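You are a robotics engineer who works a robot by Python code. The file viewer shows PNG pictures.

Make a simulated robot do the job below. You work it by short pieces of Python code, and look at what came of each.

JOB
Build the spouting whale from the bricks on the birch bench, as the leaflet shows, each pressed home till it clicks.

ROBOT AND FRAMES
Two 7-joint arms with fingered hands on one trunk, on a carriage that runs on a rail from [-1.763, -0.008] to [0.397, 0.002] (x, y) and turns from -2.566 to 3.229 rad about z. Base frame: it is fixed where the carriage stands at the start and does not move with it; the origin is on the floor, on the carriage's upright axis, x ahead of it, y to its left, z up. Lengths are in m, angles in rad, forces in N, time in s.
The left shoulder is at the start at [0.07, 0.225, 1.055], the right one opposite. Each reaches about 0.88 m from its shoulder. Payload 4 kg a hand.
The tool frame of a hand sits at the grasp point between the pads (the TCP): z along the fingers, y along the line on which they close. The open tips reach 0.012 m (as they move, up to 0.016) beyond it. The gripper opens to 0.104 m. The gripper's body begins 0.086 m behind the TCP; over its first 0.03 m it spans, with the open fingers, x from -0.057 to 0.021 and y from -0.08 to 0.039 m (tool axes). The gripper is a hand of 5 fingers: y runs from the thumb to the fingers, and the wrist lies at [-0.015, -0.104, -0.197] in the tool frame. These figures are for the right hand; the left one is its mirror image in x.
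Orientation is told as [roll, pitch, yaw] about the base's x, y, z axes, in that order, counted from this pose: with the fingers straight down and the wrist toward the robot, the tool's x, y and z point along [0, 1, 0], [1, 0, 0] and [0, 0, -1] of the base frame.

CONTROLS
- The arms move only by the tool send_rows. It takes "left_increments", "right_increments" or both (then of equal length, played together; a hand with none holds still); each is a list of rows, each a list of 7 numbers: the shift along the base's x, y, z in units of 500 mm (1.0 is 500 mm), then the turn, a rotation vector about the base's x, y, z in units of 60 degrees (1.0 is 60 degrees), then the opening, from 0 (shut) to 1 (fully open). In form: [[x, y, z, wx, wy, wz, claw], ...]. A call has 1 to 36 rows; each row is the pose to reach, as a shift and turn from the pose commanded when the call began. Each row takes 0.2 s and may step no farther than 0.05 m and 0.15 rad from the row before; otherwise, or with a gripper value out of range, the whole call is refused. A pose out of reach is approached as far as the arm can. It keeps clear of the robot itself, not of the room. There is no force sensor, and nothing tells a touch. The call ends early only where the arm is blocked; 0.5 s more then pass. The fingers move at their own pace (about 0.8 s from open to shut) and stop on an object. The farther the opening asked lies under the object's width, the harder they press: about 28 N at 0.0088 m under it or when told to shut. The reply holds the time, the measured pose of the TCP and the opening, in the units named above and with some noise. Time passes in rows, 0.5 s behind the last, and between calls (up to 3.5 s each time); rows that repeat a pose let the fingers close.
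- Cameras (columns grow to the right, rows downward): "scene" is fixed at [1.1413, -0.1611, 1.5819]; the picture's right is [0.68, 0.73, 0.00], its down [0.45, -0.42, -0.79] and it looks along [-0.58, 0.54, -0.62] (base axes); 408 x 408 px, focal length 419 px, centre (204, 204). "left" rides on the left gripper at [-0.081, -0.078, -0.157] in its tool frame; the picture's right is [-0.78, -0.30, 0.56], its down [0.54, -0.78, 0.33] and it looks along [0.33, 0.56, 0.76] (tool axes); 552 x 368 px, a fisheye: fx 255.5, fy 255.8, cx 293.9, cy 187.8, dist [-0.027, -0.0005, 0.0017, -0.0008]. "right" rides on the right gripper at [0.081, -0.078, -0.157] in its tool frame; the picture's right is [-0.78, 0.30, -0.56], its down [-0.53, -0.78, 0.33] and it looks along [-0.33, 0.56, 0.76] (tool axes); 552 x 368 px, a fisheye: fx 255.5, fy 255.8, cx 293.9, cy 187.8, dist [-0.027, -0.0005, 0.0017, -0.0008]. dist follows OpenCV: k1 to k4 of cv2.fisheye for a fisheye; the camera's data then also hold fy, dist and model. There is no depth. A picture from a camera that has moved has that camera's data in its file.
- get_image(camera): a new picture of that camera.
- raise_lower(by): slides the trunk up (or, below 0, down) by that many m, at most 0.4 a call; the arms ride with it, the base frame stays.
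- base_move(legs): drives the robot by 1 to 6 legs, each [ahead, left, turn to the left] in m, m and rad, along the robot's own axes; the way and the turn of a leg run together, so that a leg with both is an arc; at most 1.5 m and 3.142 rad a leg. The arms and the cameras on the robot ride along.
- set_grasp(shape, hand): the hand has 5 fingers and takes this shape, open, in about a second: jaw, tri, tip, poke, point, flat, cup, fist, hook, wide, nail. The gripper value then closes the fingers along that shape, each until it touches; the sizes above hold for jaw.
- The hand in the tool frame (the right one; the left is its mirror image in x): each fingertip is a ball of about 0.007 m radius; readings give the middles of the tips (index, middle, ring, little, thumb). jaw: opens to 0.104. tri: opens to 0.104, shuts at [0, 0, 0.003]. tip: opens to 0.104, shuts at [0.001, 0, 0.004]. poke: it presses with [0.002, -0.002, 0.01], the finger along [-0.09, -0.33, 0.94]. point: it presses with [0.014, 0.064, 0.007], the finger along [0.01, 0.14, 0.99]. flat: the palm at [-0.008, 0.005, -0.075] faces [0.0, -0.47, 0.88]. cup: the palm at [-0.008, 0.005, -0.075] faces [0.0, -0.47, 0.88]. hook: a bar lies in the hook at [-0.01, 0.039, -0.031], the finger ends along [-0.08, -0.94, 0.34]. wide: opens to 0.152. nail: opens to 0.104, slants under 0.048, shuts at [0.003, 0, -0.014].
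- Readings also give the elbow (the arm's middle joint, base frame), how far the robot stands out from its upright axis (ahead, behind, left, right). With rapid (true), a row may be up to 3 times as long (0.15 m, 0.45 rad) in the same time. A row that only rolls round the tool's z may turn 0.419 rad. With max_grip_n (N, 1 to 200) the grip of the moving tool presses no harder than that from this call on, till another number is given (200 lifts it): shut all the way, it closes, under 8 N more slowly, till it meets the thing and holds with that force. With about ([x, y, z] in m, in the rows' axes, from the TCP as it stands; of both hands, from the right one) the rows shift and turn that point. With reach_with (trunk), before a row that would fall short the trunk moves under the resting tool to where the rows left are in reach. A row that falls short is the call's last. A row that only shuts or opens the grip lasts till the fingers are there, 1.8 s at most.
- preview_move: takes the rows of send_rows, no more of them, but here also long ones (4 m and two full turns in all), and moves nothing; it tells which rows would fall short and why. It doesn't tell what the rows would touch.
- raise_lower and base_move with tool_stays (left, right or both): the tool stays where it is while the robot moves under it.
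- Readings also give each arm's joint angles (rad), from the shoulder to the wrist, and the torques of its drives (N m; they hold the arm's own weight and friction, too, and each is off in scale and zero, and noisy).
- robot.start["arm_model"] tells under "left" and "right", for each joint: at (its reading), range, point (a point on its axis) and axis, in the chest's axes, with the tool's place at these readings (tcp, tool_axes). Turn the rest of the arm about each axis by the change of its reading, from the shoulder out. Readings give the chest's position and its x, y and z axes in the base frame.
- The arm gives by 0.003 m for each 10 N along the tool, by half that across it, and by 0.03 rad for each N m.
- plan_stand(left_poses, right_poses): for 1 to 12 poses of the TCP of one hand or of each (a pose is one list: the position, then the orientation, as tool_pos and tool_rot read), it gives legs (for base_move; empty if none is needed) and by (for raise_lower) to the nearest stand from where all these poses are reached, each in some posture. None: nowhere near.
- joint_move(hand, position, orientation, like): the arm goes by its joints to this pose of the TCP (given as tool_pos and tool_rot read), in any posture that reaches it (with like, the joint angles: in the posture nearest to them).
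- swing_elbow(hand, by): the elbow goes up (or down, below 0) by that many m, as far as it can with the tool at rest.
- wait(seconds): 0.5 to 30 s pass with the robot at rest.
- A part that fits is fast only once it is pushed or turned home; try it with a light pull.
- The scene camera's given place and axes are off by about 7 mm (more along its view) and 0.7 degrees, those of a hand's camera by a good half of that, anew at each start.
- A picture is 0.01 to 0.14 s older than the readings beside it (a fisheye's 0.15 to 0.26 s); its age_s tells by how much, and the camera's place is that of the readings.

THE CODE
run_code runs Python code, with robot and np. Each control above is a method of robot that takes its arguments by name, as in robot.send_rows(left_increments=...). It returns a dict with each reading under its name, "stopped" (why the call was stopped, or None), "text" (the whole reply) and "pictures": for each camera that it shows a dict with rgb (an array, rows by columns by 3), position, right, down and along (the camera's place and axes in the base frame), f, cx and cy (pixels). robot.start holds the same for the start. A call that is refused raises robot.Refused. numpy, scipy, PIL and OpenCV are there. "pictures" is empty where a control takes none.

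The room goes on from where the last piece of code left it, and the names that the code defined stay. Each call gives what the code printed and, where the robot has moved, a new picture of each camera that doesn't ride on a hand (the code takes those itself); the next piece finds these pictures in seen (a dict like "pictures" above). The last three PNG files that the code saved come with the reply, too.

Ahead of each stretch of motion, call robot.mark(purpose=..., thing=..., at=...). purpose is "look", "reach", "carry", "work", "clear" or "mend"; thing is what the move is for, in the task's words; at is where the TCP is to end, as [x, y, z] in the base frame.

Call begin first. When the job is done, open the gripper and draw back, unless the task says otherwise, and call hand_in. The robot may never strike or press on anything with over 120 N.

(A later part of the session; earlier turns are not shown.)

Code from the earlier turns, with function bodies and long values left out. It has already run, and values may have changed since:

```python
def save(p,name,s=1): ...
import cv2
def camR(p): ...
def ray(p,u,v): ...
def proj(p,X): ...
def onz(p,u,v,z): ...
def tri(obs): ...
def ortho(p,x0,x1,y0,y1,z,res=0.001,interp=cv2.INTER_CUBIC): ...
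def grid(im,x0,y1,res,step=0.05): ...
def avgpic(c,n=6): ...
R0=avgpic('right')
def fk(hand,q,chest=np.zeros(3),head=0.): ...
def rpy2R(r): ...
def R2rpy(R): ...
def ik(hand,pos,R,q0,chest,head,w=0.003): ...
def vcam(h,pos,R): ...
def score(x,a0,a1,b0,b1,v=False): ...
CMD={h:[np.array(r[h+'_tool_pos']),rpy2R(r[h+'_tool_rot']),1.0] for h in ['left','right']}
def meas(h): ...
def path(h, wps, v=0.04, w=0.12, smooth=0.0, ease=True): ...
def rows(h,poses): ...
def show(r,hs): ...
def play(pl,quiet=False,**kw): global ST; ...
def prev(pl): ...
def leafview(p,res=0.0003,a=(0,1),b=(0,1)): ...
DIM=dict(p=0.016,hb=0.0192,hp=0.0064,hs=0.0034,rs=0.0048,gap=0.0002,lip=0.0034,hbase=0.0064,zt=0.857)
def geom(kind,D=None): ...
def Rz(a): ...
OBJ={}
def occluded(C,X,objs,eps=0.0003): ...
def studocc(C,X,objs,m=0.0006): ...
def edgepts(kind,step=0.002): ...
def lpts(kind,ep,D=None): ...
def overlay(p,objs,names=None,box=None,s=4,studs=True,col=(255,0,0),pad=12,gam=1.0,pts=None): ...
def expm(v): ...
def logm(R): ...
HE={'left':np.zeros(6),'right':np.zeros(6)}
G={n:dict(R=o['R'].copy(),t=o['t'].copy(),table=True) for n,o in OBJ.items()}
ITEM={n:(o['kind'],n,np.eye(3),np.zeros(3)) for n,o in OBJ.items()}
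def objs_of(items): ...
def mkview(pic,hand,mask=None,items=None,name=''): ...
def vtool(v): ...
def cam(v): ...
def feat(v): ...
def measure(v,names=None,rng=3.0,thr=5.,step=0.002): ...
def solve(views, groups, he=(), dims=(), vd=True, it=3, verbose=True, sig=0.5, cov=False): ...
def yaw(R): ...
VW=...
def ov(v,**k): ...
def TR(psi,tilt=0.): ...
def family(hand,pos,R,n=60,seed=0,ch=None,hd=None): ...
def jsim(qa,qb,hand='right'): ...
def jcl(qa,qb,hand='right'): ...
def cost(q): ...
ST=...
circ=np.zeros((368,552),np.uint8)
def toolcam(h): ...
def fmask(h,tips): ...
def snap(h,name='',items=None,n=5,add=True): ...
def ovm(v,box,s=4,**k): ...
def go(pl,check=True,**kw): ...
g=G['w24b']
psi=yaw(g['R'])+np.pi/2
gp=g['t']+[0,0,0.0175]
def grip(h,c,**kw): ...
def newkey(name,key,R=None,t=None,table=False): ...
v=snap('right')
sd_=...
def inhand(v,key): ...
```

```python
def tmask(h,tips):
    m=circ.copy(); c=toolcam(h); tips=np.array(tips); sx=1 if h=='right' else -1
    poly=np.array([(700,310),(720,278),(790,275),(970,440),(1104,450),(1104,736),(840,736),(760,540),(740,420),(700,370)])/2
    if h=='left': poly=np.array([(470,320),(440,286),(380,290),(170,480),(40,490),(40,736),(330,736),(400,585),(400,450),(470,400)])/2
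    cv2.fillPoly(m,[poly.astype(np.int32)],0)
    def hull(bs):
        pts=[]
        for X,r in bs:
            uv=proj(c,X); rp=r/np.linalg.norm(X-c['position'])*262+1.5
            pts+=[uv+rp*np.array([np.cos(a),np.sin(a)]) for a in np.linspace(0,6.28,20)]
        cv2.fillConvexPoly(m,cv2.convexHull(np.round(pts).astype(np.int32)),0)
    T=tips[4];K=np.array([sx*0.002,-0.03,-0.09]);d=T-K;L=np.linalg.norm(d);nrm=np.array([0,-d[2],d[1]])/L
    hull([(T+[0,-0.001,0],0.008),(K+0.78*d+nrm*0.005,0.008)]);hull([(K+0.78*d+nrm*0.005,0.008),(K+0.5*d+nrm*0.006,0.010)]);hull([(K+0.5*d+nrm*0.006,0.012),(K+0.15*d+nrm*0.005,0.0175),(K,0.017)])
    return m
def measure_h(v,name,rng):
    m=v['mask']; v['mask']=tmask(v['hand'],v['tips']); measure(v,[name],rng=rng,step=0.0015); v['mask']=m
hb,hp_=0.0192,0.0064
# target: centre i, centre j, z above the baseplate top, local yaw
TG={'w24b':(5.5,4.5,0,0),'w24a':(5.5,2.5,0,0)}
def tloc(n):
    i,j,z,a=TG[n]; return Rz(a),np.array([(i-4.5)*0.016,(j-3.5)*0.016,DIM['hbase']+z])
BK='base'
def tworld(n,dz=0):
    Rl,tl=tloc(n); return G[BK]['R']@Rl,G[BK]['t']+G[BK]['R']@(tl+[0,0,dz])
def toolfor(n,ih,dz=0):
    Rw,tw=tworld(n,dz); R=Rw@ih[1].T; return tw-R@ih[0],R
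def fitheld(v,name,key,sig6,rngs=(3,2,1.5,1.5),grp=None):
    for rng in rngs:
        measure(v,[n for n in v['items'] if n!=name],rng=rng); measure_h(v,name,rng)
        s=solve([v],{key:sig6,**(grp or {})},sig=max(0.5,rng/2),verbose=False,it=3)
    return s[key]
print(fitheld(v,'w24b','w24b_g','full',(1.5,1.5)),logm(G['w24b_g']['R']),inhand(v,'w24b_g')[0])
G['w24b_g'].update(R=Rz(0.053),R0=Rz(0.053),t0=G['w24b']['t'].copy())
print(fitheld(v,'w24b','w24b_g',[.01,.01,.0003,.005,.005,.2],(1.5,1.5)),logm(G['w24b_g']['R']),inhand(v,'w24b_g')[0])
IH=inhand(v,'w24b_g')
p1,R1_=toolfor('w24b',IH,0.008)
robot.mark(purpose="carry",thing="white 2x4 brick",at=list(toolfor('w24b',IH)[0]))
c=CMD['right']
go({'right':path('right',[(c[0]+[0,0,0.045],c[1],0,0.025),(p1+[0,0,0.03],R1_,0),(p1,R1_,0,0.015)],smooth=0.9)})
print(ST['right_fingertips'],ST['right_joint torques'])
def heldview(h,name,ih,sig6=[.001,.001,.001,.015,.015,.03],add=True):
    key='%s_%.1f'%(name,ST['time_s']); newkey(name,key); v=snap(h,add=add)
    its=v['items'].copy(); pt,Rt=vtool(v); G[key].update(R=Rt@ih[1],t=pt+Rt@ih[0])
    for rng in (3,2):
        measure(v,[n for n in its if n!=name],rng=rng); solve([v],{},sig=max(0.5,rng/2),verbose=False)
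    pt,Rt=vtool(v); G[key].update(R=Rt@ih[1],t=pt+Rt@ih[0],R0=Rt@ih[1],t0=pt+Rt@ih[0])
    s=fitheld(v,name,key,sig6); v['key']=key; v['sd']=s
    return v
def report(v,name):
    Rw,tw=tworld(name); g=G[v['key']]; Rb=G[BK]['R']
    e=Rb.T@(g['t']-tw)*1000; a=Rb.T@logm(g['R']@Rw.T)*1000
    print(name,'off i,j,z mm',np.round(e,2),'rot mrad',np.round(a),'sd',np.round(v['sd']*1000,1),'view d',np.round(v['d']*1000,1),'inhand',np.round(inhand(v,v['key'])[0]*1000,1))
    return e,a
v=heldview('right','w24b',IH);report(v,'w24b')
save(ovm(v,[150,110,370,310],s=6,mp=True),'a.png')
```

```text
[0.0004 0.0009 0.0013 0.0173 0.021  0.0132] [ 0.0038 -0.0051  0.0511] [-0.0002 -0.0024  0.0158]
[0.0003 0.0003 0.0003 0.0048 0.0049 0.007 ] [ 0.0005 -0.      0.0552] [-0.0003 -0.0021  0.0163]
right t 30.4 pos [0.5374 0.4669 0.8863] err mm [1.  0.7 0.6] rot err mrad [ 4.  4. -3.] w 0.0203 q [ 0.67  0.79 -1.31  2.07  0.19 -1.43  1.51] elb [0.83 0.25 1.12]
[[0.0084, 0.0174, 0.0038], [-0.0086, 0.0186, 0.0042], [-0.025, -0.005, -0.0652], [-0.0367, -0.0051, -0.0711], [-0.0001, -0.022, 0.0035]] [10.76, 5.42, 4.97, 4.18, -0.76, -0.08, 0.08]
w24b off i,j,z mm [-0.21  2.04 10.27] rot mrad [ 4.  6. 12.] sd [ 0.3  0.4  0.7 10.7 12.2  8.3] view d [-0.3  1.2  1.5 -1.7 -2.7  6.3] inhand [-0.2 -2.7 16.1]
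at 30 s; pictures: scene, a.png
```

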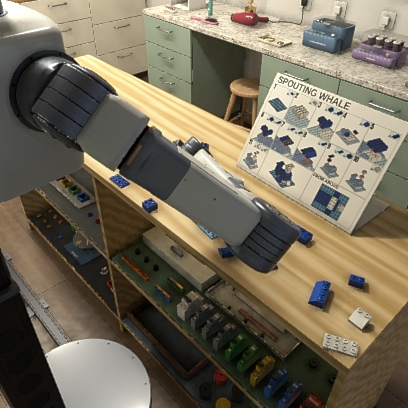

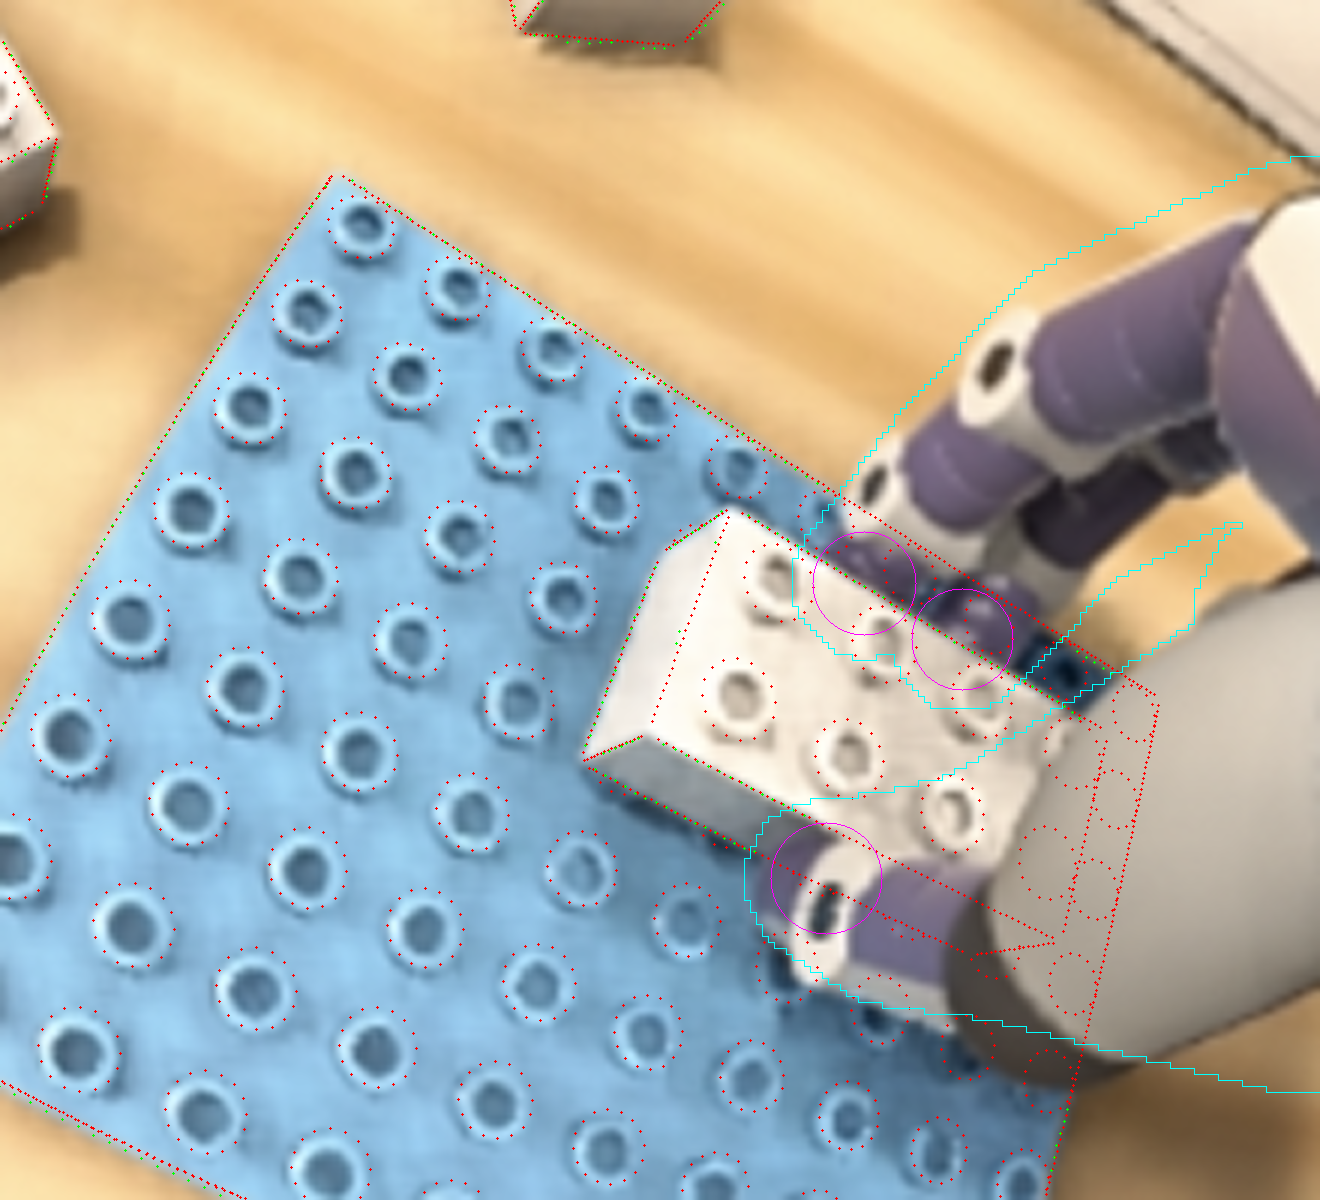

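```python
DIM['ri']=0.0027;DIM['hs']=0.0032
_l=lpts
def lpts(kind,ep,D=None):
    D=D or DIM
    if len(ep) and ep[0,0]<0:
        st=geom(kind,D)[3][ep[:,1].astype(int)]; a=ep[:,2]
        return st+np.c_[D['ri']*np.cos(a),D['ri']*np.sin(a),np.full(len(a),D['hs'])],np.c_[-np.sin(a),np.cos(a),0*a]
    V=geom(kind,D)[0]; i=ep[:,0].astype(int); j=ep[:,1].astype(int)
    return V[i]+(V[j]-V[i])*ep[:,2:3],V[j]-V[i]
def measure_s(v,n,rng=1.5,mask=None,wt=0.5,thr=6):
    p=cam(v); objs=objs_of(v['items']); C=p['position']; o=objs[n]; mask=v['mask'] if mask is None else mask
    v['meas']=[m for m in v['meas'] if not(m['name']==n and m['ep'][0,0]<0)]
    ns=len(geom(o['kind'])[3]); K=12
    ep=np.array([[-1,j,a,0] for j in range(ns) for a in np.arange(K)*2*np.pi/K]); x,dx=lpts(o['kind'],ep); X=x@o['R'].T+o['t']; dX=dx@o['R'].T
    uv=proj(p,X); tg=proj(p,X+dX*1e-4)-uv; tg/=np.linalg.norm(tg,axis=1)[:,None]; nr=np.c_[-tg[:,1],tg[:,0]]
    cen=np.repeat(uv.reshape(ns,K,2).mean(1),K,0); nr*=np.sign(((uv-cen)*nr).sum(1))[:,None]; rad=((uv-cen)*nr).sum(1)
    ui=np.clip(np.round(uv).astype(int),0,[551,367]); near={k:q for k,q in objs.items() if k!=n and np.linalg.norm(q['t'][:2]-o['t'][:2])<0.16}
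    ok=(mask[ui[:,1],ui[:,0]]>0)&(uv[:,0]>3)&(uv[:,0]<548)&(uv[:,1]>3)&(uv[:,1]<364)&~occluded(C,X,near,eps=-0.002)&~studocc(C,X,near)&(rad>1.7)
    ok=np.repeat(ok.reshape(ns,K).all(1),K); idx=np.where(ok)[0]
    if len(idx)==0: return
    ss=np.arange(-rng-1,rng+1.01,0.25); Q=(uv[idx,None]+ss[None,:,None]*nr[idx,None]).astype(np.float32)
    pr=cv2.remap(feat(v)[...,0].copy(),Q[...,0],Q[...,1],cv2.INTER_CUBIC)
    gr=(pr[:,6:]-pr[:,:-6])/1.5; sc=ss[3:-3]
    pk=(gr[:,1:-1]>=gr[:,:-2])&(gr[:,1:-1]>gr[:,2:]); val=gr[:,1:-1]*pk*np.exp(-0.5*(sc[1:-1]/(0.8*rng))**2)
    k=val.argmax(1)+1; r_=np.arange(len(idx)); a,b,c=gr[r_,k-1],gr[r_,k],gr[r_,k+1]
    off=sc[k]+0.25*0.5*(a-c)/np.minimum(a-2*b+c,-1e-6); good=(val.max(1)>0)&(b>thr)
    good&=np.repeat(good.reshape(-1,K).sum(1)>=10,K)
    gm=good.reshape(-1,K); mo=np.repeat((off.reshape(-1,K)*gm).sum(1)/np.maximum(gm.sum(1),1),K); off=off-mo
    idx=idx[good]
    if len(idx): v['meas'].append(dict(name=n,ep=ep[idx],n=nr[idx],m=uv[idx]+nr[idx]*off[good,None],w=np.full(len(idx),wt),mo=np.median(mo)))
def remeas(v,rng=1.5):
    held=[n for n,it in v['items'].items() if it[1]==v.get('key')]
    measure(v,[n for n in v['items'] if n not in held],rng=rng)
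    for n in held: measure_h(v,n,rng)
    for n in v['items']:
        if n=='base' or (n[0]=='w' and np.linalg.norm(objs_of(v['items'])[n]['t']-v['pt'])<0.1): measure_s(v,n,min(rng,1.5),tmask(v['hand'],v['tips']) if n in held else None)
VW[-2]['key']='w24b_g'
def allgroups():
    gs={g:'planar' for g in OBJ}
    for v in VW:
        if 'key' in v: gs[v['key']]='planar' if G[v['key']]['table'] else 'full'
    return gs
for g in G.values():
    if g['table']: g['t'][2]=DIM['zt'];g['R']=Rz(yaw(g['R']))
for i in range(4):
    for v in VW: remeas(v)
    solve(VW,allgroups(),he=('left','right'),dims=('zt','hbase','hs','hb','hp','gap'),verbose=i==3)
print([m.get('mo') for m in v['meas'] if 'mo' in m])
report(v,'w24b');print(inhand(VW[-2],'w24b_g')[0])
save(ovm(v,[110,110,370,330],s=5,mp=True),'a.png')
```

```text
L0 1790 med|r| 0.15 d [-1.  -2.2 -0.3  2.9 -0.5  0.1]
  L1 846 med|r| 0.15 d [ 1.5 -0.8 -2.  -1.8  0.5  2. ]
  L2 1038 med|r| 0.14 d [-1.2  1.4 -0.3 -0.9 -2.7 -2.7]
  R0 936 med|r| 0.15 d [-3.  -1.3  0.4 -0.3 -4.3 -3.5]
  R1 361 med|r| 0.22 d [ 4.  -2.4 -0.1 -1.7 -2.  -6.5]
  R2 1579 med|r| 0.13 d [  3.5  -0.4  -0.1   2.2   0.3 -14.5]
  K1 115 med|r| 0.16 d [ 0.4 -0.4  0.4 -0.2 -0.  -1.1]
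  K2 51 med|r| 0.16 d [-0.7  0.8 -0.8  0.5  0.4 -0. ]
  r24.5 1249 med|r| 0.17 d [-0.1 -0.3 -0.3  0.1  2.5 -1.5]
  r26.0 851 med|r| 0.23 d [ 0.  -0.3  0.3  1.3  0.5 -1.3]
  r27.7 861 med|r| 0.20 d [ 0.1 -0.3 -0.6  0.5  0.5 -1.2]
  r30.4 1501 med|r| 0.15 d [ 0.   0.8  1.  -2.8 -2.9  6.1]
 HE left [-3.3  3.3  4.6  1.5 -5.9  2.7] +- [1.9 1.9 2.1 2.9 3.1 3. ]
 HE right [ 4.  -6.5 -1.2 -0.4 -0.5 -0.7] +- [1.1 0.9 1.5 1.  0.8 1.6]
  zt 858.63 +- 1.56
  hbase 5.54 +- 0.11
  hs 4.08 +- 0.1
  hb 18.34 +- 0.1
  hp 5.12 +- 0.16
  gap 0.28 +- 0.03
[np.float64(-0.0060374341943922145), np.float64(0.14229744992917404)]
w24b off i,j,z mm [-0.84  2.08 11.99] rot mrad [-13.   1.  13.] sd [ 0.3  0.4  0.7 10.7 12.2  8.3] view d [ 0.   0.8  1.  -2.8 -2.9  6.1] inhand [ 1.2 -4.7 11.1]
[ 0.0005 -0.0029  0.013 ]
at 30 s; pictures: a.png
```

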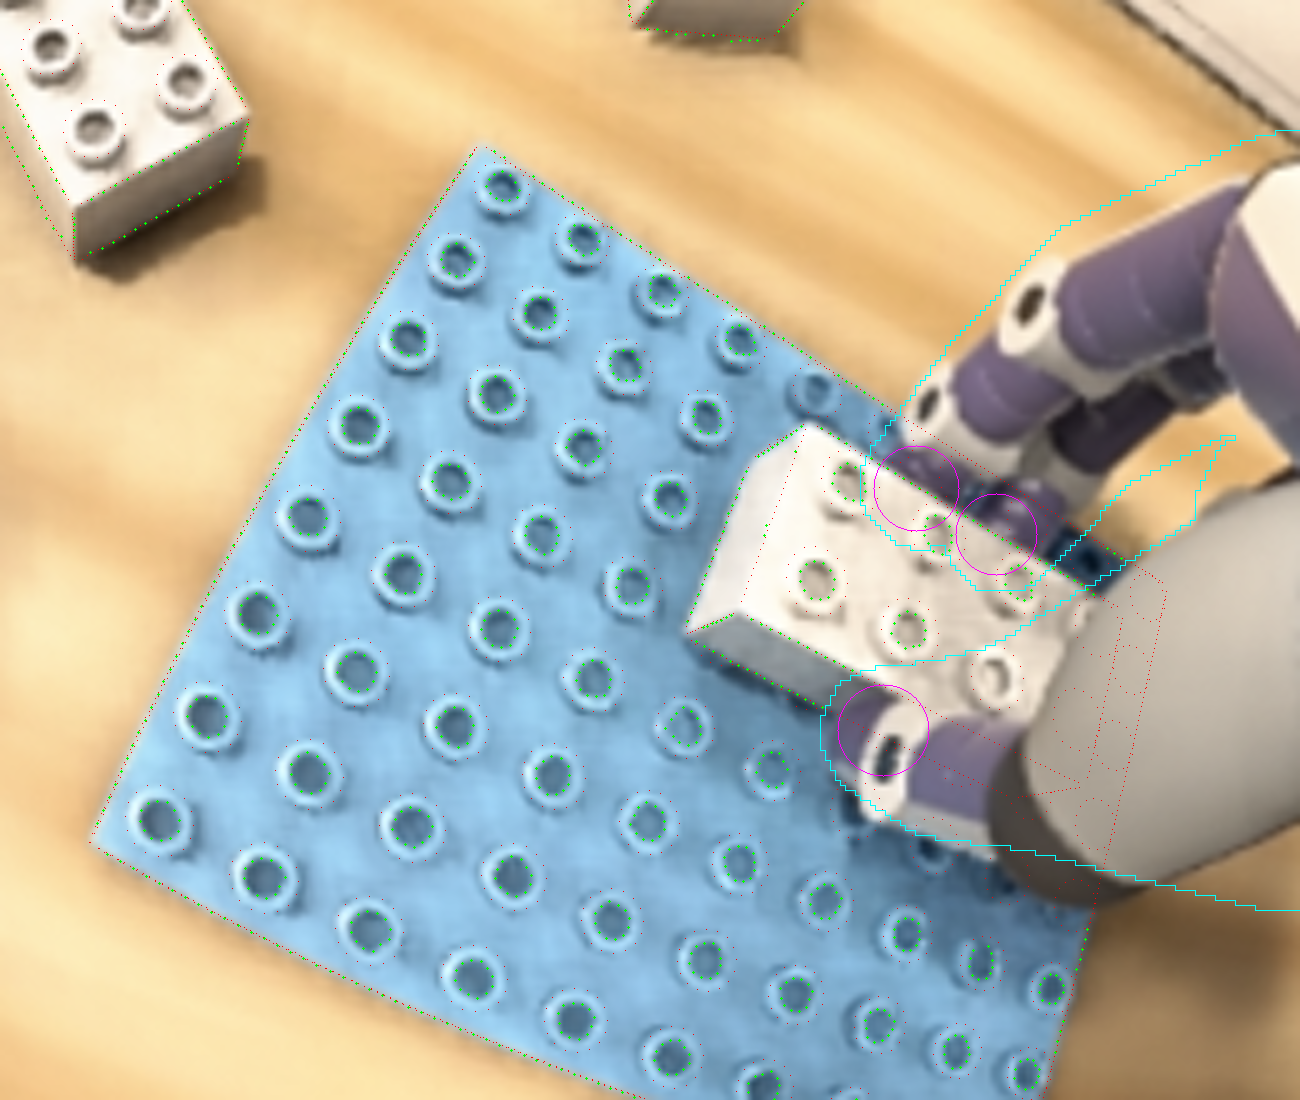

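```python
DIM.update(rb=0.0008,hb=0.0192,hp=0.0064,hbase=0.0064,gap=0.0001,hs=0.0035)
def lpts(kind,ep,D=None):
    D=D or DIM
    if len(ep) and ep[0,0]<0:
        st=geom(kind,D)[3][ep[:,1].astype(int)]; a=ep[:,2]
        return st+np.c_[D['ri']*np.cos(a),D['ri']*np.sin(a),np.full(len(a),D['hs'])],np.c_[-np.sin(a),np.cos(a),0*a]
    V=geom(kind,D)[0]; i=ep[:,0].astype(int); j=ep[:,1].astype(int)
    return V[i]+(V[j]-V[i])*ep[:,2:3]+(ep[:,4:7]*D['rb'] if ep.shape[1]>4 else 0),V[j]-V[i]
_m=measure
def measure(v,names=None,rng=3.0,thr=5.,step=0.002):
    _m(v,names,rng,thr,step)
    C=cam(v)['position'];objs=objs_of(v['items'])
    for m in v['meas']:
        ep=m['ep']
        if ep.shape[1]>4 or ep[0,0]<0: continue
        o=objs[m['name']]; V,E,PL,st=geom(o['kind']); x,dx=lpts(o['kind'],ep); cl=(C-o['t'])@o['R']; front=PL[:,:3]@cl>PL[:,3]
        on=np.abs(x@PL[:,:3].T-PL[:,3])<1e-6; nf=(on&front).sum(1); ns=on@PL[:,:3]; l2=(ns**2).sum(1)[:,None]
        mm=np.cross(dx,x-cl); mm/=np.linalg.norm(mm,axis=1)[:,None]; mm*=np.sign((mm*ns).sum(1))[:,None]
        mm=np.where((nf==2)[:,None],ns/np.sqrt(l2),mm)
        m['ep']=np.c_[ep,mm-ns/(l2/2)]
for v in VW[6:]: v['sig']=(0.001,0.004)
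for i in range(4):
    for v in VW: remeas(v)
    solve(VW,allgroups(),he=('left','right'),dims=('zt','hs','rb','gap')+(('hbase','hp','hb') if i>1 else ()),verbose=i%2==1)
    if i%2==1: report(v,'w24b');print(inhand(VW[-2],'w24b_g')[0])
```

```text
L0 1793 med|r| 0.12 d [-0.7 -1.5 -0.1  2.  -0.5  0.7]
  L1 855 med|r| 0.13 d [ 1.5 -0.3 -2.2 -0.6  1.   1.7]
  L2 1058 med|r| 0.14 d [-0.   1.4 -0.1 -1.  -3.  -2.6]
  R0 948 med|r| 0.15 d [-2.7 -0.4 -0.5 -0.1 -2.9 -0.9]
  R1 369 med|r| 0.21 d [ 2.9 -1.1 -1.  -1.2 -1.5 -4. ]
  R2 1592 med|r| 0.14 d [  4.1  -0.7  -0.3   0.9  -0.5 -12. ]
  K1 119 med|r| 0.10 d [ 0.3 -0.3  0.4 -1.  -0.3 -1.3]
  K2 58 med|r| 0.20 d [-0.7  0.8 -0.7  2.9  2.7 -0.1]
  r24.5 1274 med|r| 0.16 d [ 0.1 -0.2 -0.7  0.4  3.   0.9]
  r26.0 866 med|r| 0.29 d [-0.1 -0.3  0.4  2.   0.5  0.7]
  r27.7 902 med|r| 0.28 d [-0.1 -0.4 -0.4  0.7  1.   1. ]
  r30.4 1529 med|r| 0.13 d [ 0.   0.8  1.5 -6.5 -4.7 10.4]
 HE left [-3.4  4.   4.1  2.3 -5.6  2.2] +- [1.9 1.9 2.2 2.9 3.1 3.2]
 HE right [ 3.6 -5.5 -2.  -0.9  0.8  0.9] +- [1.2 1.1 1.7 1.8 1.6 2.3]
  zt 859.3 +- 1.73
  hs 3.78 +- 0.09
  rb 0.73 +- 0.1
  gap 0.24 +- 0.04
w24b off i,j,z mm [-1.08  2.07 11.59] rot mrad [-7.  0. 14.] sd [ 0.3  0.4  0.7 10.7 12.2  8.3] view d [ 0.   0.8  1.5 -6.5 -4.7 10.4] inhand [ 1.  -3.8 10.5]
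[ 0.0003 -0.0021  0.0125]
  L0 1731 med|r| 0.13 d [-0.6 -1.6 -0.3  2.3 -0.6  0.5]
  L1 826 med|r| 0.13 d [ 1.4 -0.3 -2.1 -0.1  0.9  1.7]
  L2 984 med|r| 0.12 d [ 0.1  1.3 -0.1 -0.9 -3.4 -2.2]
  R0 896 med|r| 0.14 d [-2.5 -0.5 -1.   0.5 -2.6 -0.5]
  R1 349 med|r| 0.20 d [ 2.7 -1.6 -0.4 -0.6 -1.2 -3.9]
  R2 1528 med|r| 0.12 d [  4.2  -0.9  -0.5   1.5  -0.6 -11.8]
  K1 111 med|r| 0.12 d [ 0.3 -0.3  0.3 -0.9 -0.2 -1.2]
  K2 52 med|r| 0.20 d [-0.8  0.9 -0.7  3.2  2.8  0.1]
  r24.5 1209 med|r| 0.12 d [ 0.1 -0.2 -1.   1.4  2.7  0.7]
  r26.0 845 med|r| 0.13 d [-0.3 -0.4  0.7  1.2  0.1  0.7]
  r27.7 868 med|r| 0.12 d [-0.2 -0.6 -0.1 -0.1  0.3  0.7]
  r30.4 1480 med|r| 0.13 d [ 0.3  0.9  1.4 -5.9 -4.7 10.5]
 HE left [-3.6  3.8  4.4  1.8 -5.1  1.7] +- [1.9 1.9 2.2 2.9 3.1 3.2]
 HE right [ 3.8 -5.5 -1.8 -1.4  0.6  0.6] +- [1.2 1.1 1.7 1.8 1.6 2.3]
  zt 859.89 +- 1.73
  hs 4.59 +- 0.11
  rb -1.04 +- 0.19
  gap 0.45 +- 0.04
  hbase 4.94 +- 0.16
  hp 4.31 +- 0.2
  hb 17.59 +- 0.16
w24b off i,j,z mm [-0.71  2.39 12.41] rot mrad [-19.  -1.  13.] sd [ 0.3  0.4  0.7 10.7 12.2  8.3] view d [ 0.3  0.9  1.4 -5.9 -4.7 10.5] inhand [ 1.  -3.5 10.4]
[ 0.0004 -0.0018  0.0122]
at 30 s; pictures: none, as the robot has not moved
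```

```python
DIM.update(rb=0.0005,hb=0.0192,hp=0.0064,hbase=0.0064,gap=0.0002,hs=0.0038)
for i in range(2):
    for v in VW: remeas(v)
    solve(VW,allgroups(),he=('left','right'),dims=('zt',),verbose=False)
def resid(v,names):
    p=cam(v);objs=objs_of(v['items'])
    for m in v['meas']:
        if m['name'] in names and m['ep'][0,0]>=0:
            o=objs[m['name']]; x=lpts(o['kind'],m['ep'])[0]; uv=proj(p,x@o['R'].T+o['t']); V,E,_,_=geom(o['kind'])
            r=((m['m']-uv)*m['n']).sum(1); up=((proj(p,x@o['R'].T+o['t']+[0,0,0.001])-uv)*m['n']).sum(1)
            for e in np.unique(m['ep'][:,3]).astype(int):
                k=m['ep'][:,3]==e
                if k.sum()>3: print(v['name'],m['name'],np.round(V[E[e][0]]*1000),np.round(V[E[e][1]]*1000),k.sum(),'res(up+) %.2f sd %.2f px/mm up %.2f'%(np.median(r[k]*np.sign(up[k]+1e-9)),r[k].std(),abs(up[k]).mean()))
resid(VW[-3],['w24b','s22a','bp_b','base']);resid(VW[-1],['w24a','w22b','base','w24b'])
v=VW[-3]
a=ov(v,names=['s22a'],box=[190,120,270,190],s=8,gam=0.7);b=ov(v,names=['bp_b'],box=[270,100,350,170],s=8,gam=0.7)
v=VW[-1]
c=ov(v,names=['w24a'],box=[90,100,170,170],s=8);d=ov(v,names=['w22b'],box=[210,60,290,130],s=8)
save(np.vstack([np.hstack([a,b]),np.hstack([c,d])]),'a.png')
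```

```text
r26.0 bp_b [-32.  16.   6.] [-32. -16.   6.] 13 res(up+) -0.11 sd 0.06 px/mm up 0.06
r26.0 bp_b [-32. -16.   0.] [ 32. -16.   0.] 10 res(up+) 0.05 sd 0.07 px/mm up 0.74
r26.0 bp_b [-32.  16.   6.] [32. 16.  6.] 5 res(up+) -0.35 sd 0.09 px/mm up 0.76
r26.0 bp_b [-32. -16.   6.] [ 32. -16.   6.] 9 res(up+) -0.46 sd 0.09 px/mm up 0.77
r26.0 s22a [-16.  16.   0.] [-16.  16.  19.] 5 res(up+) -0.02 sd 0.56 px/mm up 0.00
r26.0 s22a [-16.   0.  19.] [-16. -16.   3.] 9 res(up+) 0.70 sd 0.62 px/mm up 0.74
r26.0 s22a [ 16. -16.   0.] [16. 16.  0.] 13 res(up+) 0.01 sd 0.06 px/mm up 0.59
r26.0 s22a [16. 16. 19.] [16.  0. 19.] 5 res(up+) -0.28 sd 0.06 px/mm up 0.71
r26.0 s22a [16.  0. 19.] [ 16. -16.   3.] 9 res(up+) 0.44 sd 0.41 px/mm up 0.73
r26.0 s22a [-16.  16.   0.] [16. 16.  0.] 12 res(up+) -1.08 sd 0.73 px/mm up 0.21
r26.0 s22a [-16.  16.  19.] [16. 16. 19.] 10 res(up+) -1.53 sd 0.09 px/mm up 0.25
r26.0 s22a [-16.   0.  19.] [16.  0. 19.] 6 res(up+) -1.48 sd 0.09 px/mm up 0.37
r26.0 s22a [-16. -16.   3.] [ 16. -16.   3.] 13 res(up+) 0.24 sd 0.13 px/mm up 0.41
r26.0 w24b [-32. -16.   0.] [-32.  16.   0.] 13 res(up+) -0.09 sd 0.11 px/mm up 0.38
r26.0 w24b [-32.  16.   0.] [-32.  16.  19.] 7 res(up+) 0.13 sd 0.07 px/mm up 0.00
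r26.0 w24b [-32.  16.  19.] [-32. -16.  19.] 12 res(up+) -0.28 sd 0.21 px/mm up 0.46
r26.0 w24b [-32. -16.  19.] [-32. -16.   0.] 5 res(up+) -0.43 sd 0.05 px/mm up 0.00
r26.0 w24b [-32. -16.   0.] [ 32. -16.   0.] 17 res(up+) -0.26 sd 0.11 px/mm up 0.47
r26.0 w24b [-32.  16.  19.] [32. 16. 19.] 22 res(up+) 0.18 sd 0.11 px/mm up 0.69
r26.0 w24b [-32. -16.  19.] [ 32. -16.  19.] 16 res(up+) -0.39 sd 0.11 px/mm up 0.57
r26.0 base [-80.  64.   6.] [-80. -64.   6.] 8 res(up+) -0.04 sd 0.10 px/mm up 0.64
r26.0 base [ 80. -64.   0.] [80. 64.  0.] 21 res(up+) 1.41 sd 0.38 px/mm up 0.33
r26.0 base [80. 64.  6.] [ 80. -64.   6.] 11 res(up+) -0.68 sd 0.21 px/mm up 0.42
r26.0 base [-80. -64.   0.] [ 80. -64.   0.] 77 res(up+) 0.05 sd 0.07 px/mm up 0.61
r26.0 base [-80.  64.   6.] [80. 64.  6.] 20 res(up+) 0.01 sd 0.10 px/mm up 0.70
r26.0 base [-80. -64.   6.] [ 80. -64.   6.] 75 res(up+) -0.39 sd 0.09 px/mm up 0.64
r30.4 w24a [-32.  16.  19.] [-32. -16.  19.] 8 res(up+) 0.20 sd 0.10 px/mm up 0.73
r30.4 w24a [-32. -16.  19.] [-32. -16.   0.] 7 res(up+) 0.20 sd 0.25 px/mm up 0.00
r30.4 w24a [ 32. -16.   0.] [32. 16.  0.] 13 res(up+) -0.06 sd 0.16 px/mm up 0.48
r30.4 w24a [32. 16.  0.] [32. 16. 19.] 7 res(up+) -0.05 sd 0.08 px/mm up 0.00
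r30.4 w24a [32. 16. 19.] [ 32. -16.  19.] 13 res(up+) -0.34 sd 0.06 px/mm up 0.56
r30.4 w24a [ 32. -16.  19.] [ 32. -16.   0.] 4 res(up+) 0.24 sd 0.05 px/mm up 0.00
r30.4 w24a [-32. -16.   0.] [ 32. -16.   0.] 28 res(up+) -0.12 sd 0.17 px/mm up 0.24
r30.4 w24a [-32.  16.  19.] [32. 16. 19.] 29 res(up+) 0.02 sd 0.05 px/mm up 0.48
r30.4 w24a [-32. -16.  19.] [ 32. -16.  19.] 25 res(up+) -0.33 sd 0.07 px/mm up 0.29
r30.4 w22b [-16. -16.   0.] [-16.  16.   0.] 13 res(up+) -0.12 sd 0.11 px/mm up 0.48
r30.4 w22b [-16.  16.   0.] [-16.  16.  19.] 7 res(up+) 0.08 sd 0.14 px/mm up 0.00
r30.4 w22b [-16.  16.  19.] [-16. -16.  19.] 12 res(up+) -0.64 sd 0.23 px/mm up 0.55
r30.4 w22b [-16. -16.  19.] [-16. -16.   0.] 6 res(up+) -0.03 sd 0.02 px/mm up 0.00
r30.4 w22b [16. 16. 19.] [ 16. -16.  19.] 9 res(up+) 0.01 sd 0.11 px/mm up 0.62
r30.4 w22b [ 16. -16.  19.] [ 16. -16.   0.] 7 res(up+) -0.06 sd 0.10 px/mm up 0.00
r30.4 w22b [-16. -16.   0.] [ 16. -16.   0.] 11 res(up+) -0.52 sd 0.45 px/mm up 0.57
r30.4 w22b [-16.  16.  19.] [16. 16. 19.] 6 res(up+) 0.09 sd 0.11 px/mm up 0.68
r30.4 w22b [-16. -16.  19.] [ 16. -16.  19.] 12 res(up+) -0.43 sd 0.16 px/mm up 0.65
r30.4 base [-80.  64.   6.] [-80. -64.   6.] 61 res(up+) -0.03 sd 0.10 px/mm up 0.07
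r30.4 base [80. 64.  6.] [ 80. -64.   6.] 20 res(up+) -0.00 sd 0.04 px/mm up 0.71
r30.4 base [-80.  64.   6.] [80. 64.  6.] 39 res(up+) 0.08 sd 0.12 px/mm up 0.64
r30.4 base [-80. -64.   6.] [ 80. -64.   6.] 77 res(up+) 0.07 sd 0.07 px/mm up 0.03
r30.4 w24b [-32. -16.   0.] [-32.  16.   0.] 19 res(up+) 0.01 sd 0.09 px/mm up 0.41
r30.4 w24b [-32.  16.   0.] [-32.  16.  19.] 10 res(up+) 0.19 sd 0.12 px/mm up 0.01
r30.4 w24b [-32. -16.  19.] [-32. -16.   0.] 7 res(up+) 0.24 sd 0.05 px/mm up 0.01
r30.4 w24b [-32. -16.   0.] [ 32. -16.   0.] 16 res(up+) 0.02 sd 0.14 px/mm up 0.44
r30.4 w24b [-32.  16.  19.] [32. 16. 19.] 38 res(up+) 0.03 sd 0.15 px/mm up 0.68
r30.4 w24b [-32. -16.  19.] [ 32. -16.  19.] 14 res(up+) -0.09 sd 0.10 px/mm up 0.54
at 30 s; pictures: a.png
```

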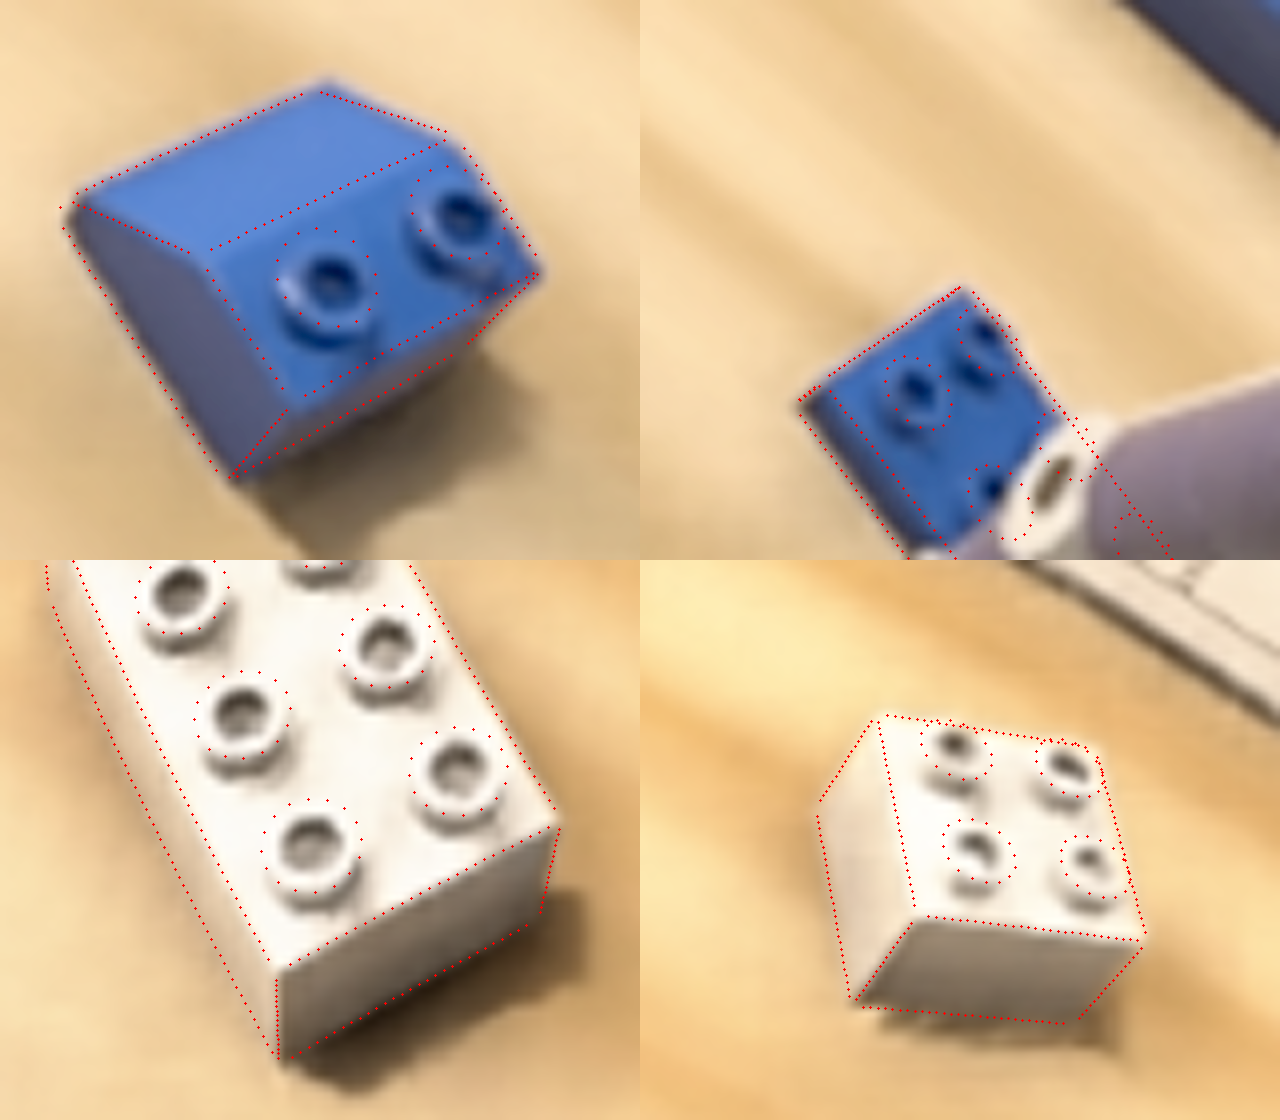

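```python
GAM=[2.2]
def feat(v):
    if v.get('Fg')!=GAM[0]:
        im=(v['pic']['rgb'].astype(np.float32)/255)**GAM[0]; Y=im.mean(2)
        nrm=cv2.GaussianBlur(Y,(0,0),6)+0.02; sc=255/GAM[0]*nrm**(1/GAM[0]-1)
        v['F']=np.dstack([0.6*Y,1.0*(im[...,2]-im[...,0])]).astype(np.float32)*float(np.median(sc[100:300,150:350]))*1.3; v['Fg']=GAM[0]
    return v['F']
import copy
for gm in [1.6,2.2]:
    GAM[0]=gm; DIM.update(rb=0.0005,hb=0.0192,hp=0.0064,hbase=0.0064,gap=0.0002,hs=0.0038,lip=0.005)
    for i in range(4):
        for v in VW: remeas(v,2 if i==0 else 1.5)
        solve(VW,allgroups(),he=('left','right'),dims=('zt','lip')+(('hs','rb','gap','hbase','hp','hb') if i>1 else ()),verbose=False)
        if i%2==1:
            print(gm,{k:round(x*1000,2) for k,x in DIM.items()},HE['right']*1000); solve(VW[-4:],{},vd=False,it=1,verbose=True) if False else None
            report(v,'w24b');print(inhand(VW[-2],'w24b_g')[0])
        if i==1: resid(VW[-3],['w24b','s22a'])
```

```text
1.6 {'p': 16.0, 'hb': 19.2, 'hp': 6.4, 'hs': 3.8, 'rs': 4.8, 'gap': 0.2, 'lip': np.float64(7.12), 'hbase': 6.4, 'zt': np.float64(860.91), 'ri': 2.7, 'rb': 0.5} [ 4.13   -5.5747 -3.2513 -1.0448 -0.5183  0.5662]
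w24b off i,j,z mm [-0.31  2.78 10.06] rot mrad [-11.  -3.  11.] sd [ 0.3  0.4  0.7 10.7 12.2  8.3] view d [ 0.3  0.5  2.  -6.6 -5.5 10.1] inhand [ 0.5 -3.  10.9]
[ 0.0005 -0.0023  0.0112]
r26.0 s22a [-16.  16.   0.] [-16.  16.  19.] 7 res(up+) 0.17 sd 0.15 px/mm up 0.00
r26.0 s22a [-16.   0.  19.] [-16. -16.   7.] 7 res(up+) 0.10 sd 0.02 px/mm up 0.78
r26.0 s22a [ 16. -16.   0.] [16. 16.  0.] 13 res(up+) -0.06 sd 0.07 px/mm up 0.60
r26.0 s22a [16. 16. 19.] [16.  0. 19.] 5 res(up+) -0.09 sd 0.07 px/mm up 0.72
r26.0 s22a [16.  0. 19.] [ 16. -16.   7.] 7 res(up+) 0.01 sd 0.15 px/mm up 0.75
r26.0 s22a [-16.  16.   0.] [16. 16.  0.] 6 res(up+) 0.12 sd 0.55 px/mm up 0.19
r26.0 s22a [-16.  16.  19.] [16. 16. 19.] 9 res(up+) -0.04 sd 0.18 px/mm up 0.24
r26.0 s22a [-16.   0.  19.] [16.  0. 19.] 12 res(up+) -0.44 sd 0.10 px/mm up 0.36
r26.0 s22a [-16. -16.   7.] [ 16. -16.   7.] 13 res(up+) -0.09 sd 0.06 px/mm up 0.42
r26.0 w24b [-32. -16.   0.] [-32.  16.   0.] 13 res(up+) -0.02 sd 0.12 px/mm up 0.38
r26.0 w24b [-32.  16.   0.] [-32.  16.  19.] 7 res(up+) 0.10 sd 0.11 px/mm up 0.00
r26.0 w24b [-32.  16.  19.] [-32. -16.  19.] 12 res(up+) -0.34 sd 0.21 px/mm up 0.46
r26.0 w24b [-32. -16.  19.] [-32. -16.   0.] 5 res(up+) -0.18 sd 0.03 px/mm up 0.00
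r26.0 w24b [-32. -16.   0.] [ 32. -16.   0.] 16 res(up+) -0.05 sd 0.17 px/mm up 0.47
r26.0 w24b [-32.  16.  19.] [32. 16. 19.] 22 res(up+) 0.06 sd 0.07 px/mm up 0.69
r26.0 w24b [-32. -16.  19.] [ 32. -16.  19.] 16 res(up+) -0.09 sd 0.11 px/mm up 0.57
1.6 {'p': 16.0, 'hb': np.float64(18.92), 'hp': np.float64(5.93), 'hs': np.float64(4.35), 'rs': 4.8, 'gap': np.float64(0.27), 'lip': np.float64(6.79), 'hbase': np.float64(6.03), 'zt': np.float64(859.15), 'ri': 2.7, 'rb': np.float64(-0.29)} [ 4.2301 -5.6219 -2.0988 -0.9229 -0.4434  0.5844]
w24b off i,j,z mm [0.3  3.43 9.35] rot mrad [-8. -8. 10.] sd [ 0.3  0.4  0.7 10.7 12.2  8.3] view d [ 0.3  0.9  1.5 -5.9 -5.  10.2] inhand [ 0.1 -2.5 13.2]
[ 0.0003 -0.002   0.0131]
2.2 {'p': 16.0, 'hb': 19.2, 'hp': 6.4, 'hs': 3.8, 'rs': 4.8, 'gap': 0.2, 'lip': np.float64(7.6), 'hbase': 6.4, 'zt': np.float64(862.28), 'ri': 2.7, 'rb': 0.5} [ 4.0517 -5.6919 -4.3987 -0.704  -1.083   0.3225]
w24b off i,j,z mm [0.02 2.98 9.47] rot mrad [-14.  -7.   8.] sd [ 0.3  0.4  0.7 10.7 12.2  8.3] view d [ 0.2  0.2  2.3 -6.9 -5.9  9.8] inhand [ 0.  -2.9 10.4]
[ 0.0004 -0.0027  0.0097]
r26.0 s22a [-16.  16.   0.] [-16.  16.  19.] 7 res(up+) -0.00 sd 0.10 px/mm up 0.00
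r26.0 s22a [-16.   0.  19.] [-16. -16.   8.] 7 res(up+) 0.12 sd 0.10 px/mm up 0.79
r26.0 s22a [ 16. -16.   0.] [16. 16.  0.] 13 res(up+) -0.12 sd 0.07 px/mm up 0.60
r26.0 s22a [16. 16. 19.] [16.  0. 19.] 5 res(up+) 0.08 sd 0.05 px/mm up 0.72
r26.0 s22a [16.  0. 19.] [ 16. -16.   8.] 7 res(up+) 0.05 sd 0.22 px/mm up 0.75
r26.0 s22a [-16.  16.  19.] [16. 16. 19.] 9 res(up+) 0.23 sd 0.26 px/mm up 0.24
r26.0 s22a [-16.   0.  19.] [16.  0. 19.] 12 res(up+) -0.36 sd 0.08 px/mm up 0.36
r26.0 s22a [-16. -16.   8.] [ 16. -16.   8.] 13 res(up+) -0.11 sd 0.06 px/mm up 0.42
r26.0 w24b [-32. -16.   0.] [-32.  16.   0.] 13 res(up+) 0.04 sd 0.12 px/mm up 0.38
r26.0 w24b [-32.  16.   0.] [-32.  16.  19.] 7 res(up+) 0.20 sd 0.16 px/mm up 0.00
r26.0 w24b [-32.  16.  19.] [-32. -16.  19.] 12 res(up+) -0.33 sd 0.22 px/mm up 0.46
r26.0 w24b [-32. -16.  19.] [-32. -16.   0.] 5 res(up+) -0.07 sd 0.04 px/mm up 0.00
r26.0 w24b [-32. -16.   0.] [ 32. -16.   0.] 8 res(up+) -0.21 sd 0.23 px/mm up 0.48
r26.0 w24b [-32.  16.  19.] [32. 16. 19.] 22 res(up+) -0.05 sd 0.07 px/mm up 0.70
r26.0 w24b [-32. -16.  19.] [ 32. -16.  19.] 16 res(up+) 0.10 sd 0.12 px/mm up 0.57
2.2 {'p': 16.0, 'hb': np.float64(19.69), 'hp': np.float64(6.77), 'hs': np.float64(4.22), 'rs': 4.8, 'gap': np.float64(0.18), 'lip': np.float64(7.63), 'hbase': np.float64(6.58), 'zt': np.float64(858.7), 'ri': 2.7, 'rb': np.float64(-0.02)} [ 4.1925 -5.6291 -2.4056 -0.1873 -0.6993  0.5556]
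w24b off i,j,z mm [1.05 4.16 7.26] rot mrad [ -4. -12.   7.] sd [ 0.3  0.4  0.7 10.7 12.2  8.3] view d [ 0.1  0.9  1.4 -5.3 -5.6  9.9] inhand [-0.8 -1.8 15.1]
[-0.     -0.0022  0.0135]
at 30 s; pictures: none, as the robot has not moved
```

```python
GAM[0]=1.85; DIM.update(rb=0.0,hb=0.0192,hp=0.0064,hbase=0.0064,gap=0.0002,hs=0.0044,lip=0.0072)
for i in range(3):
    for v in VW: remeas(v)
    solve(VW,allgroups(),he=('left','right'),dims=('zt',),verbose=i==2)
report(v,'w24b');IH=inhand(VW[-2],'w24b_g');print(IH[0],logm(IH[1]@Rz(np.pi).T@expm([np.pi,0,0])))
def refit(v,name,ih,sig6=[.0005,.0005,.0004,.012,.012,.02],n=2):
    key=v['key']
    for i in range(n):
        pt,Rt=vtool(v); G[key].update(R0=Rt@ih[1],t0=pt+Rt@ih[0]); remeas(v); v['sd']=solve([v],{key:sig6},verbose=False)[key]
    return report(v,name)
e,a=refit(v,'w24b',IH)
print(G['base'], v['cmd'][0],vtool(v)[0])
```

```text
L0 1790 med|r| 0.14 d [-1.1 -2.1  0.2  4.3 -0.8  0.3]
  L1 847 med|r| 0.20 d [ 1.7 -0.4 -1.8  0.1  1.4  1.8]
  L2 1034 med|r| 0.14 d [-0.3  1.2 -1.4  0.7 -5.1 -2.3]
  R0 920 med|r| 0.13 d [-2.1 -0.8 -0.8  0.9 -3.4  0.2]
  R1 354 med|r| 0.24 d [ 3.2 -1.  -0.4 -0.7 -3.8 -2. ]
  R2 1582 med|r| 0.14 d [  3.3  -0.9  -0.9   2.6  -2.  -12.8]
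  K1 115 med|r| 0.08 d [ 0.4  0.  -0.1 -0.1 -0.9 -2.5]
  K2 54 med|r| 0.11 d [-0.7  0.7 -0.9  3.3  3.2 -0. ]
  r24.5 1268 med|r| 0.12 d [ 0.2  0.1 -1.   1.   3.5  1.3]
  r26.0 811 med|r| 0.08 d [-0.3 -0.6  1.  -1.1  0.2  0.7]
  r27.7 836 med|r| 0.09 d [-0.3 -0.7  0.1 -1.7  0.6  0.7]
  r30.4 1501 med|r| 0.13 d [ 0.2  0.9  1.5 -5.8 -5.3 10. ]
 HE left [-4.   3.1  5.2  0.1 -4.5  2.1] +- [1.9 1.9 2.2 2.9 3.1 3.2]
 HE right [ 4.2 -5.7 -2.2 -0.5 -0.5  0.5] +- [1.2 1.1 1.7 1.8 1.6 2.3]
  zt 858.89 +- 1.69
w24b off i,j,z mm [0.55 3.69 8.63] rot mrad [ -6. -11.   9.] sd [ 0.3  0.4  0.7 10.7 12.2  8.3] view d [ 0.2  0.9  1.5 -5.8 -5.3 10. ] inhand [-0.3 -2.3 13.8]
[ 0.0001 -0.002   0.0134] [ 0.0002 -0.0015 -0.0274]
w24b off i,j,z mm [0.39 3.59 8.9 ] rot mrad [-3. -7.  9.] sd [0.2 0.2 0.3 7.3 7.1 5.2] view d [ 0.2  0.9  1.5 -5.8 -5.3 10.1] inhand [-0.1 -2.4 13.6]
{'R': array([[ 0.9904,  0.1383, -0.    ],
       [-0.1383,  0.9904, -0.    ],
       [ 0.    ,  0.    ,  1.    ]]), 't': array([0.518 , 0.4489, 0.8589]), 'table': True} [0.5364 0.4662 0.8857] [0.5372 0.4685 0.8878]
at 30 s; pictures: none, as the robot has not moved
```

```python
save(np.hstack([ovm(VW[-3],[260,170,340,290],s=7,names=['w24b']),ovm(VW[-4],[250,150,340,320],s=5,names=['w24b'])[:840]]),'a.png')
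print(VW[-3]['tips'],VW[-4]['tips'])
```

```text
[[ 0.0096  0.0317  0.0047]
 [-0.0092  0.0316  0.0045]
 [-0.0249 -0.0066 -0.0545]
 [-0.0373 -0.0071 -0.0613]
 [ 0.0005 -0.0312  0.0033]] [[ 0.009   0.0548  0.0039]
 [-0.0086  0.0543  0.0038]
 [-0.0249 -0.0066 -0.0545]
 [-0.0359 -0.0088 -0.062 ]
 [-0.0001 -0.0553  0.003 ]]
at 30 s; pictures: a.png
```

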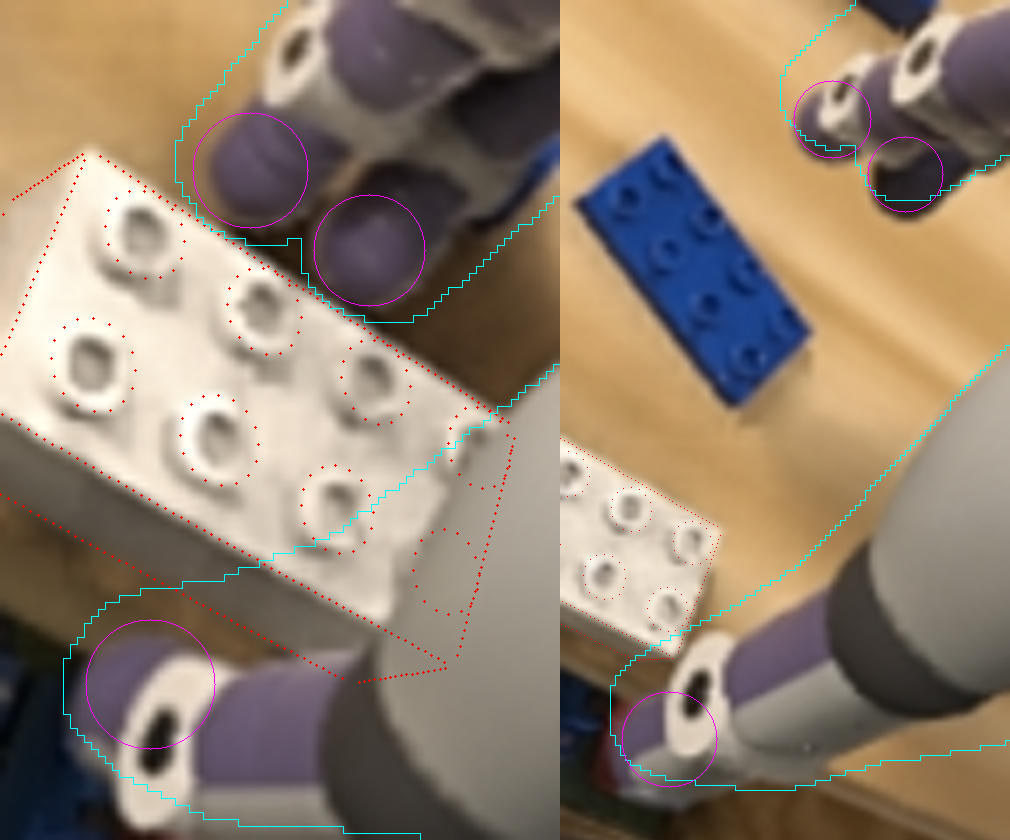

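```python
def corr(h,v,name,dz,tilt=0.0):
    Rw,tw=tworld(name,dz); g=G[v['key']]; w=logm(Rw@g['R'].T)*[tilt,tilt,1]; dR=expm(w); pt,_=vtool(v)
    return v['cmd'][0]+(tw+dR@(pt-g['t'])-pt),dR@v['cmd'][1]
p1,R1_=corr('right',v,'w24b',0.0056,0.5)
play({'right':[(p1+[0,0,0.001],R1_,0),(p1,R1_,0)]})
IH=inhand(v,v['key'])
def heldview(h,name,ih,sig6=[.0005,.0005,.0004,.012,.012,.02],add=True,rngs=(3,2)):
    key='%s_%.1f'%(name,ST['time_s']); newkey(name,key); v=snap(h,add=add); v['sig']=(0.0012,0.005); v['key']=key
    prevs=[u for u in VW if u is not v and u['hand']==h and np.linalg.norm(u['pt']-v['pt'])<0.04 and np.linalg.norm(logm(u['Rt']@v['Rt'].T))<0.2]
    if prevs: v['d']=prevs[-1]['d'].copy()
    def setp():
        pt,Rt=vtool(v); G[key].update(R0=Rt@ih[1],t0=pt+Rt@ih[0])
    setp(); G[key].update(R=G[key]['R0'].copy(),t=G[key]['t0'].copy())
    for rng in rngs:
        measure(v,[n for n in v['items'] if n!=name],rng=rng); solve([v],{},sig=max(0.5,rng/2),verbose=False)
    setp(); G[key].update(R=G[key]['R0'].copy(),t=G[key]['t0'].copy())
    for rng in rngs+(1.5,1.5):
        setp(); remeas(v,rng); v['sd']=solve([v],{key:sig6},sig=max(0.5,rng/2),verbose=False)[key]
    return v
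v=heldview('right','w24b',IH);report(v,'w24b');print(ST['right_joint torques'])
```

```text
right t 31.0 pos [0.537  0.4629 0.8842] err mm [1.4 0.2 1.8] rot err mrad [ 1.  2. -3.] w 0.0203 q [ 0.68  0.79 -1.34  2.07  0.18 -1.43  1.53] elb [0.83 0.25 1.12]
w24b off i,j,z mm [-0.49  1.96  5.47] rot mrad [ 1. -3. -1.] sd [0.2 0.2 0.3 8.9 8.3 6.8] view d [-0.2  3.4  0.4 -0.8  1.  10. ] inhand [-0.1 -2.3 13.6]
[10.63, 5.52, 4.87, 4.32, -0.73, -0.23, 0.08]
at 31 s; pictures: scene
```

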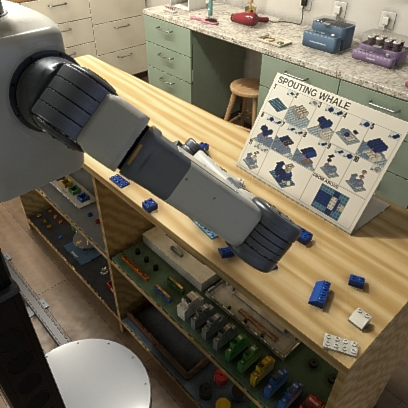

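```python
r=robot.get_image(camera='right');print(r['text'],r['taken'],r['pictures']['right']['age_s'])
v2=heldview('right','w24b',IH,add=False);report(v2,'w24b');print(v2['pt'],v['pt'],vtool(v2)[0],vtool(v)[0])
```

```text
taken  0.218
w24b off i,j,z mm [-0.51  1.95  5.46] rot mrad [ 0. -3. -1.] sd [0.2 0.2 0.3 8.8 8.3 6.8] view d [-0.2  3.4  0.4 -0.8  1.  10. ] inhand [-0.1 -2.4 13.6]
[0.5363 0.4635 0.884 ] [0.5363 0.4635 0.884 ] [0.5361 0.4669 0.8844] [0.5361 0.4669 0.8844]
at 31 s; pictures: none, as the robot has not moved
```

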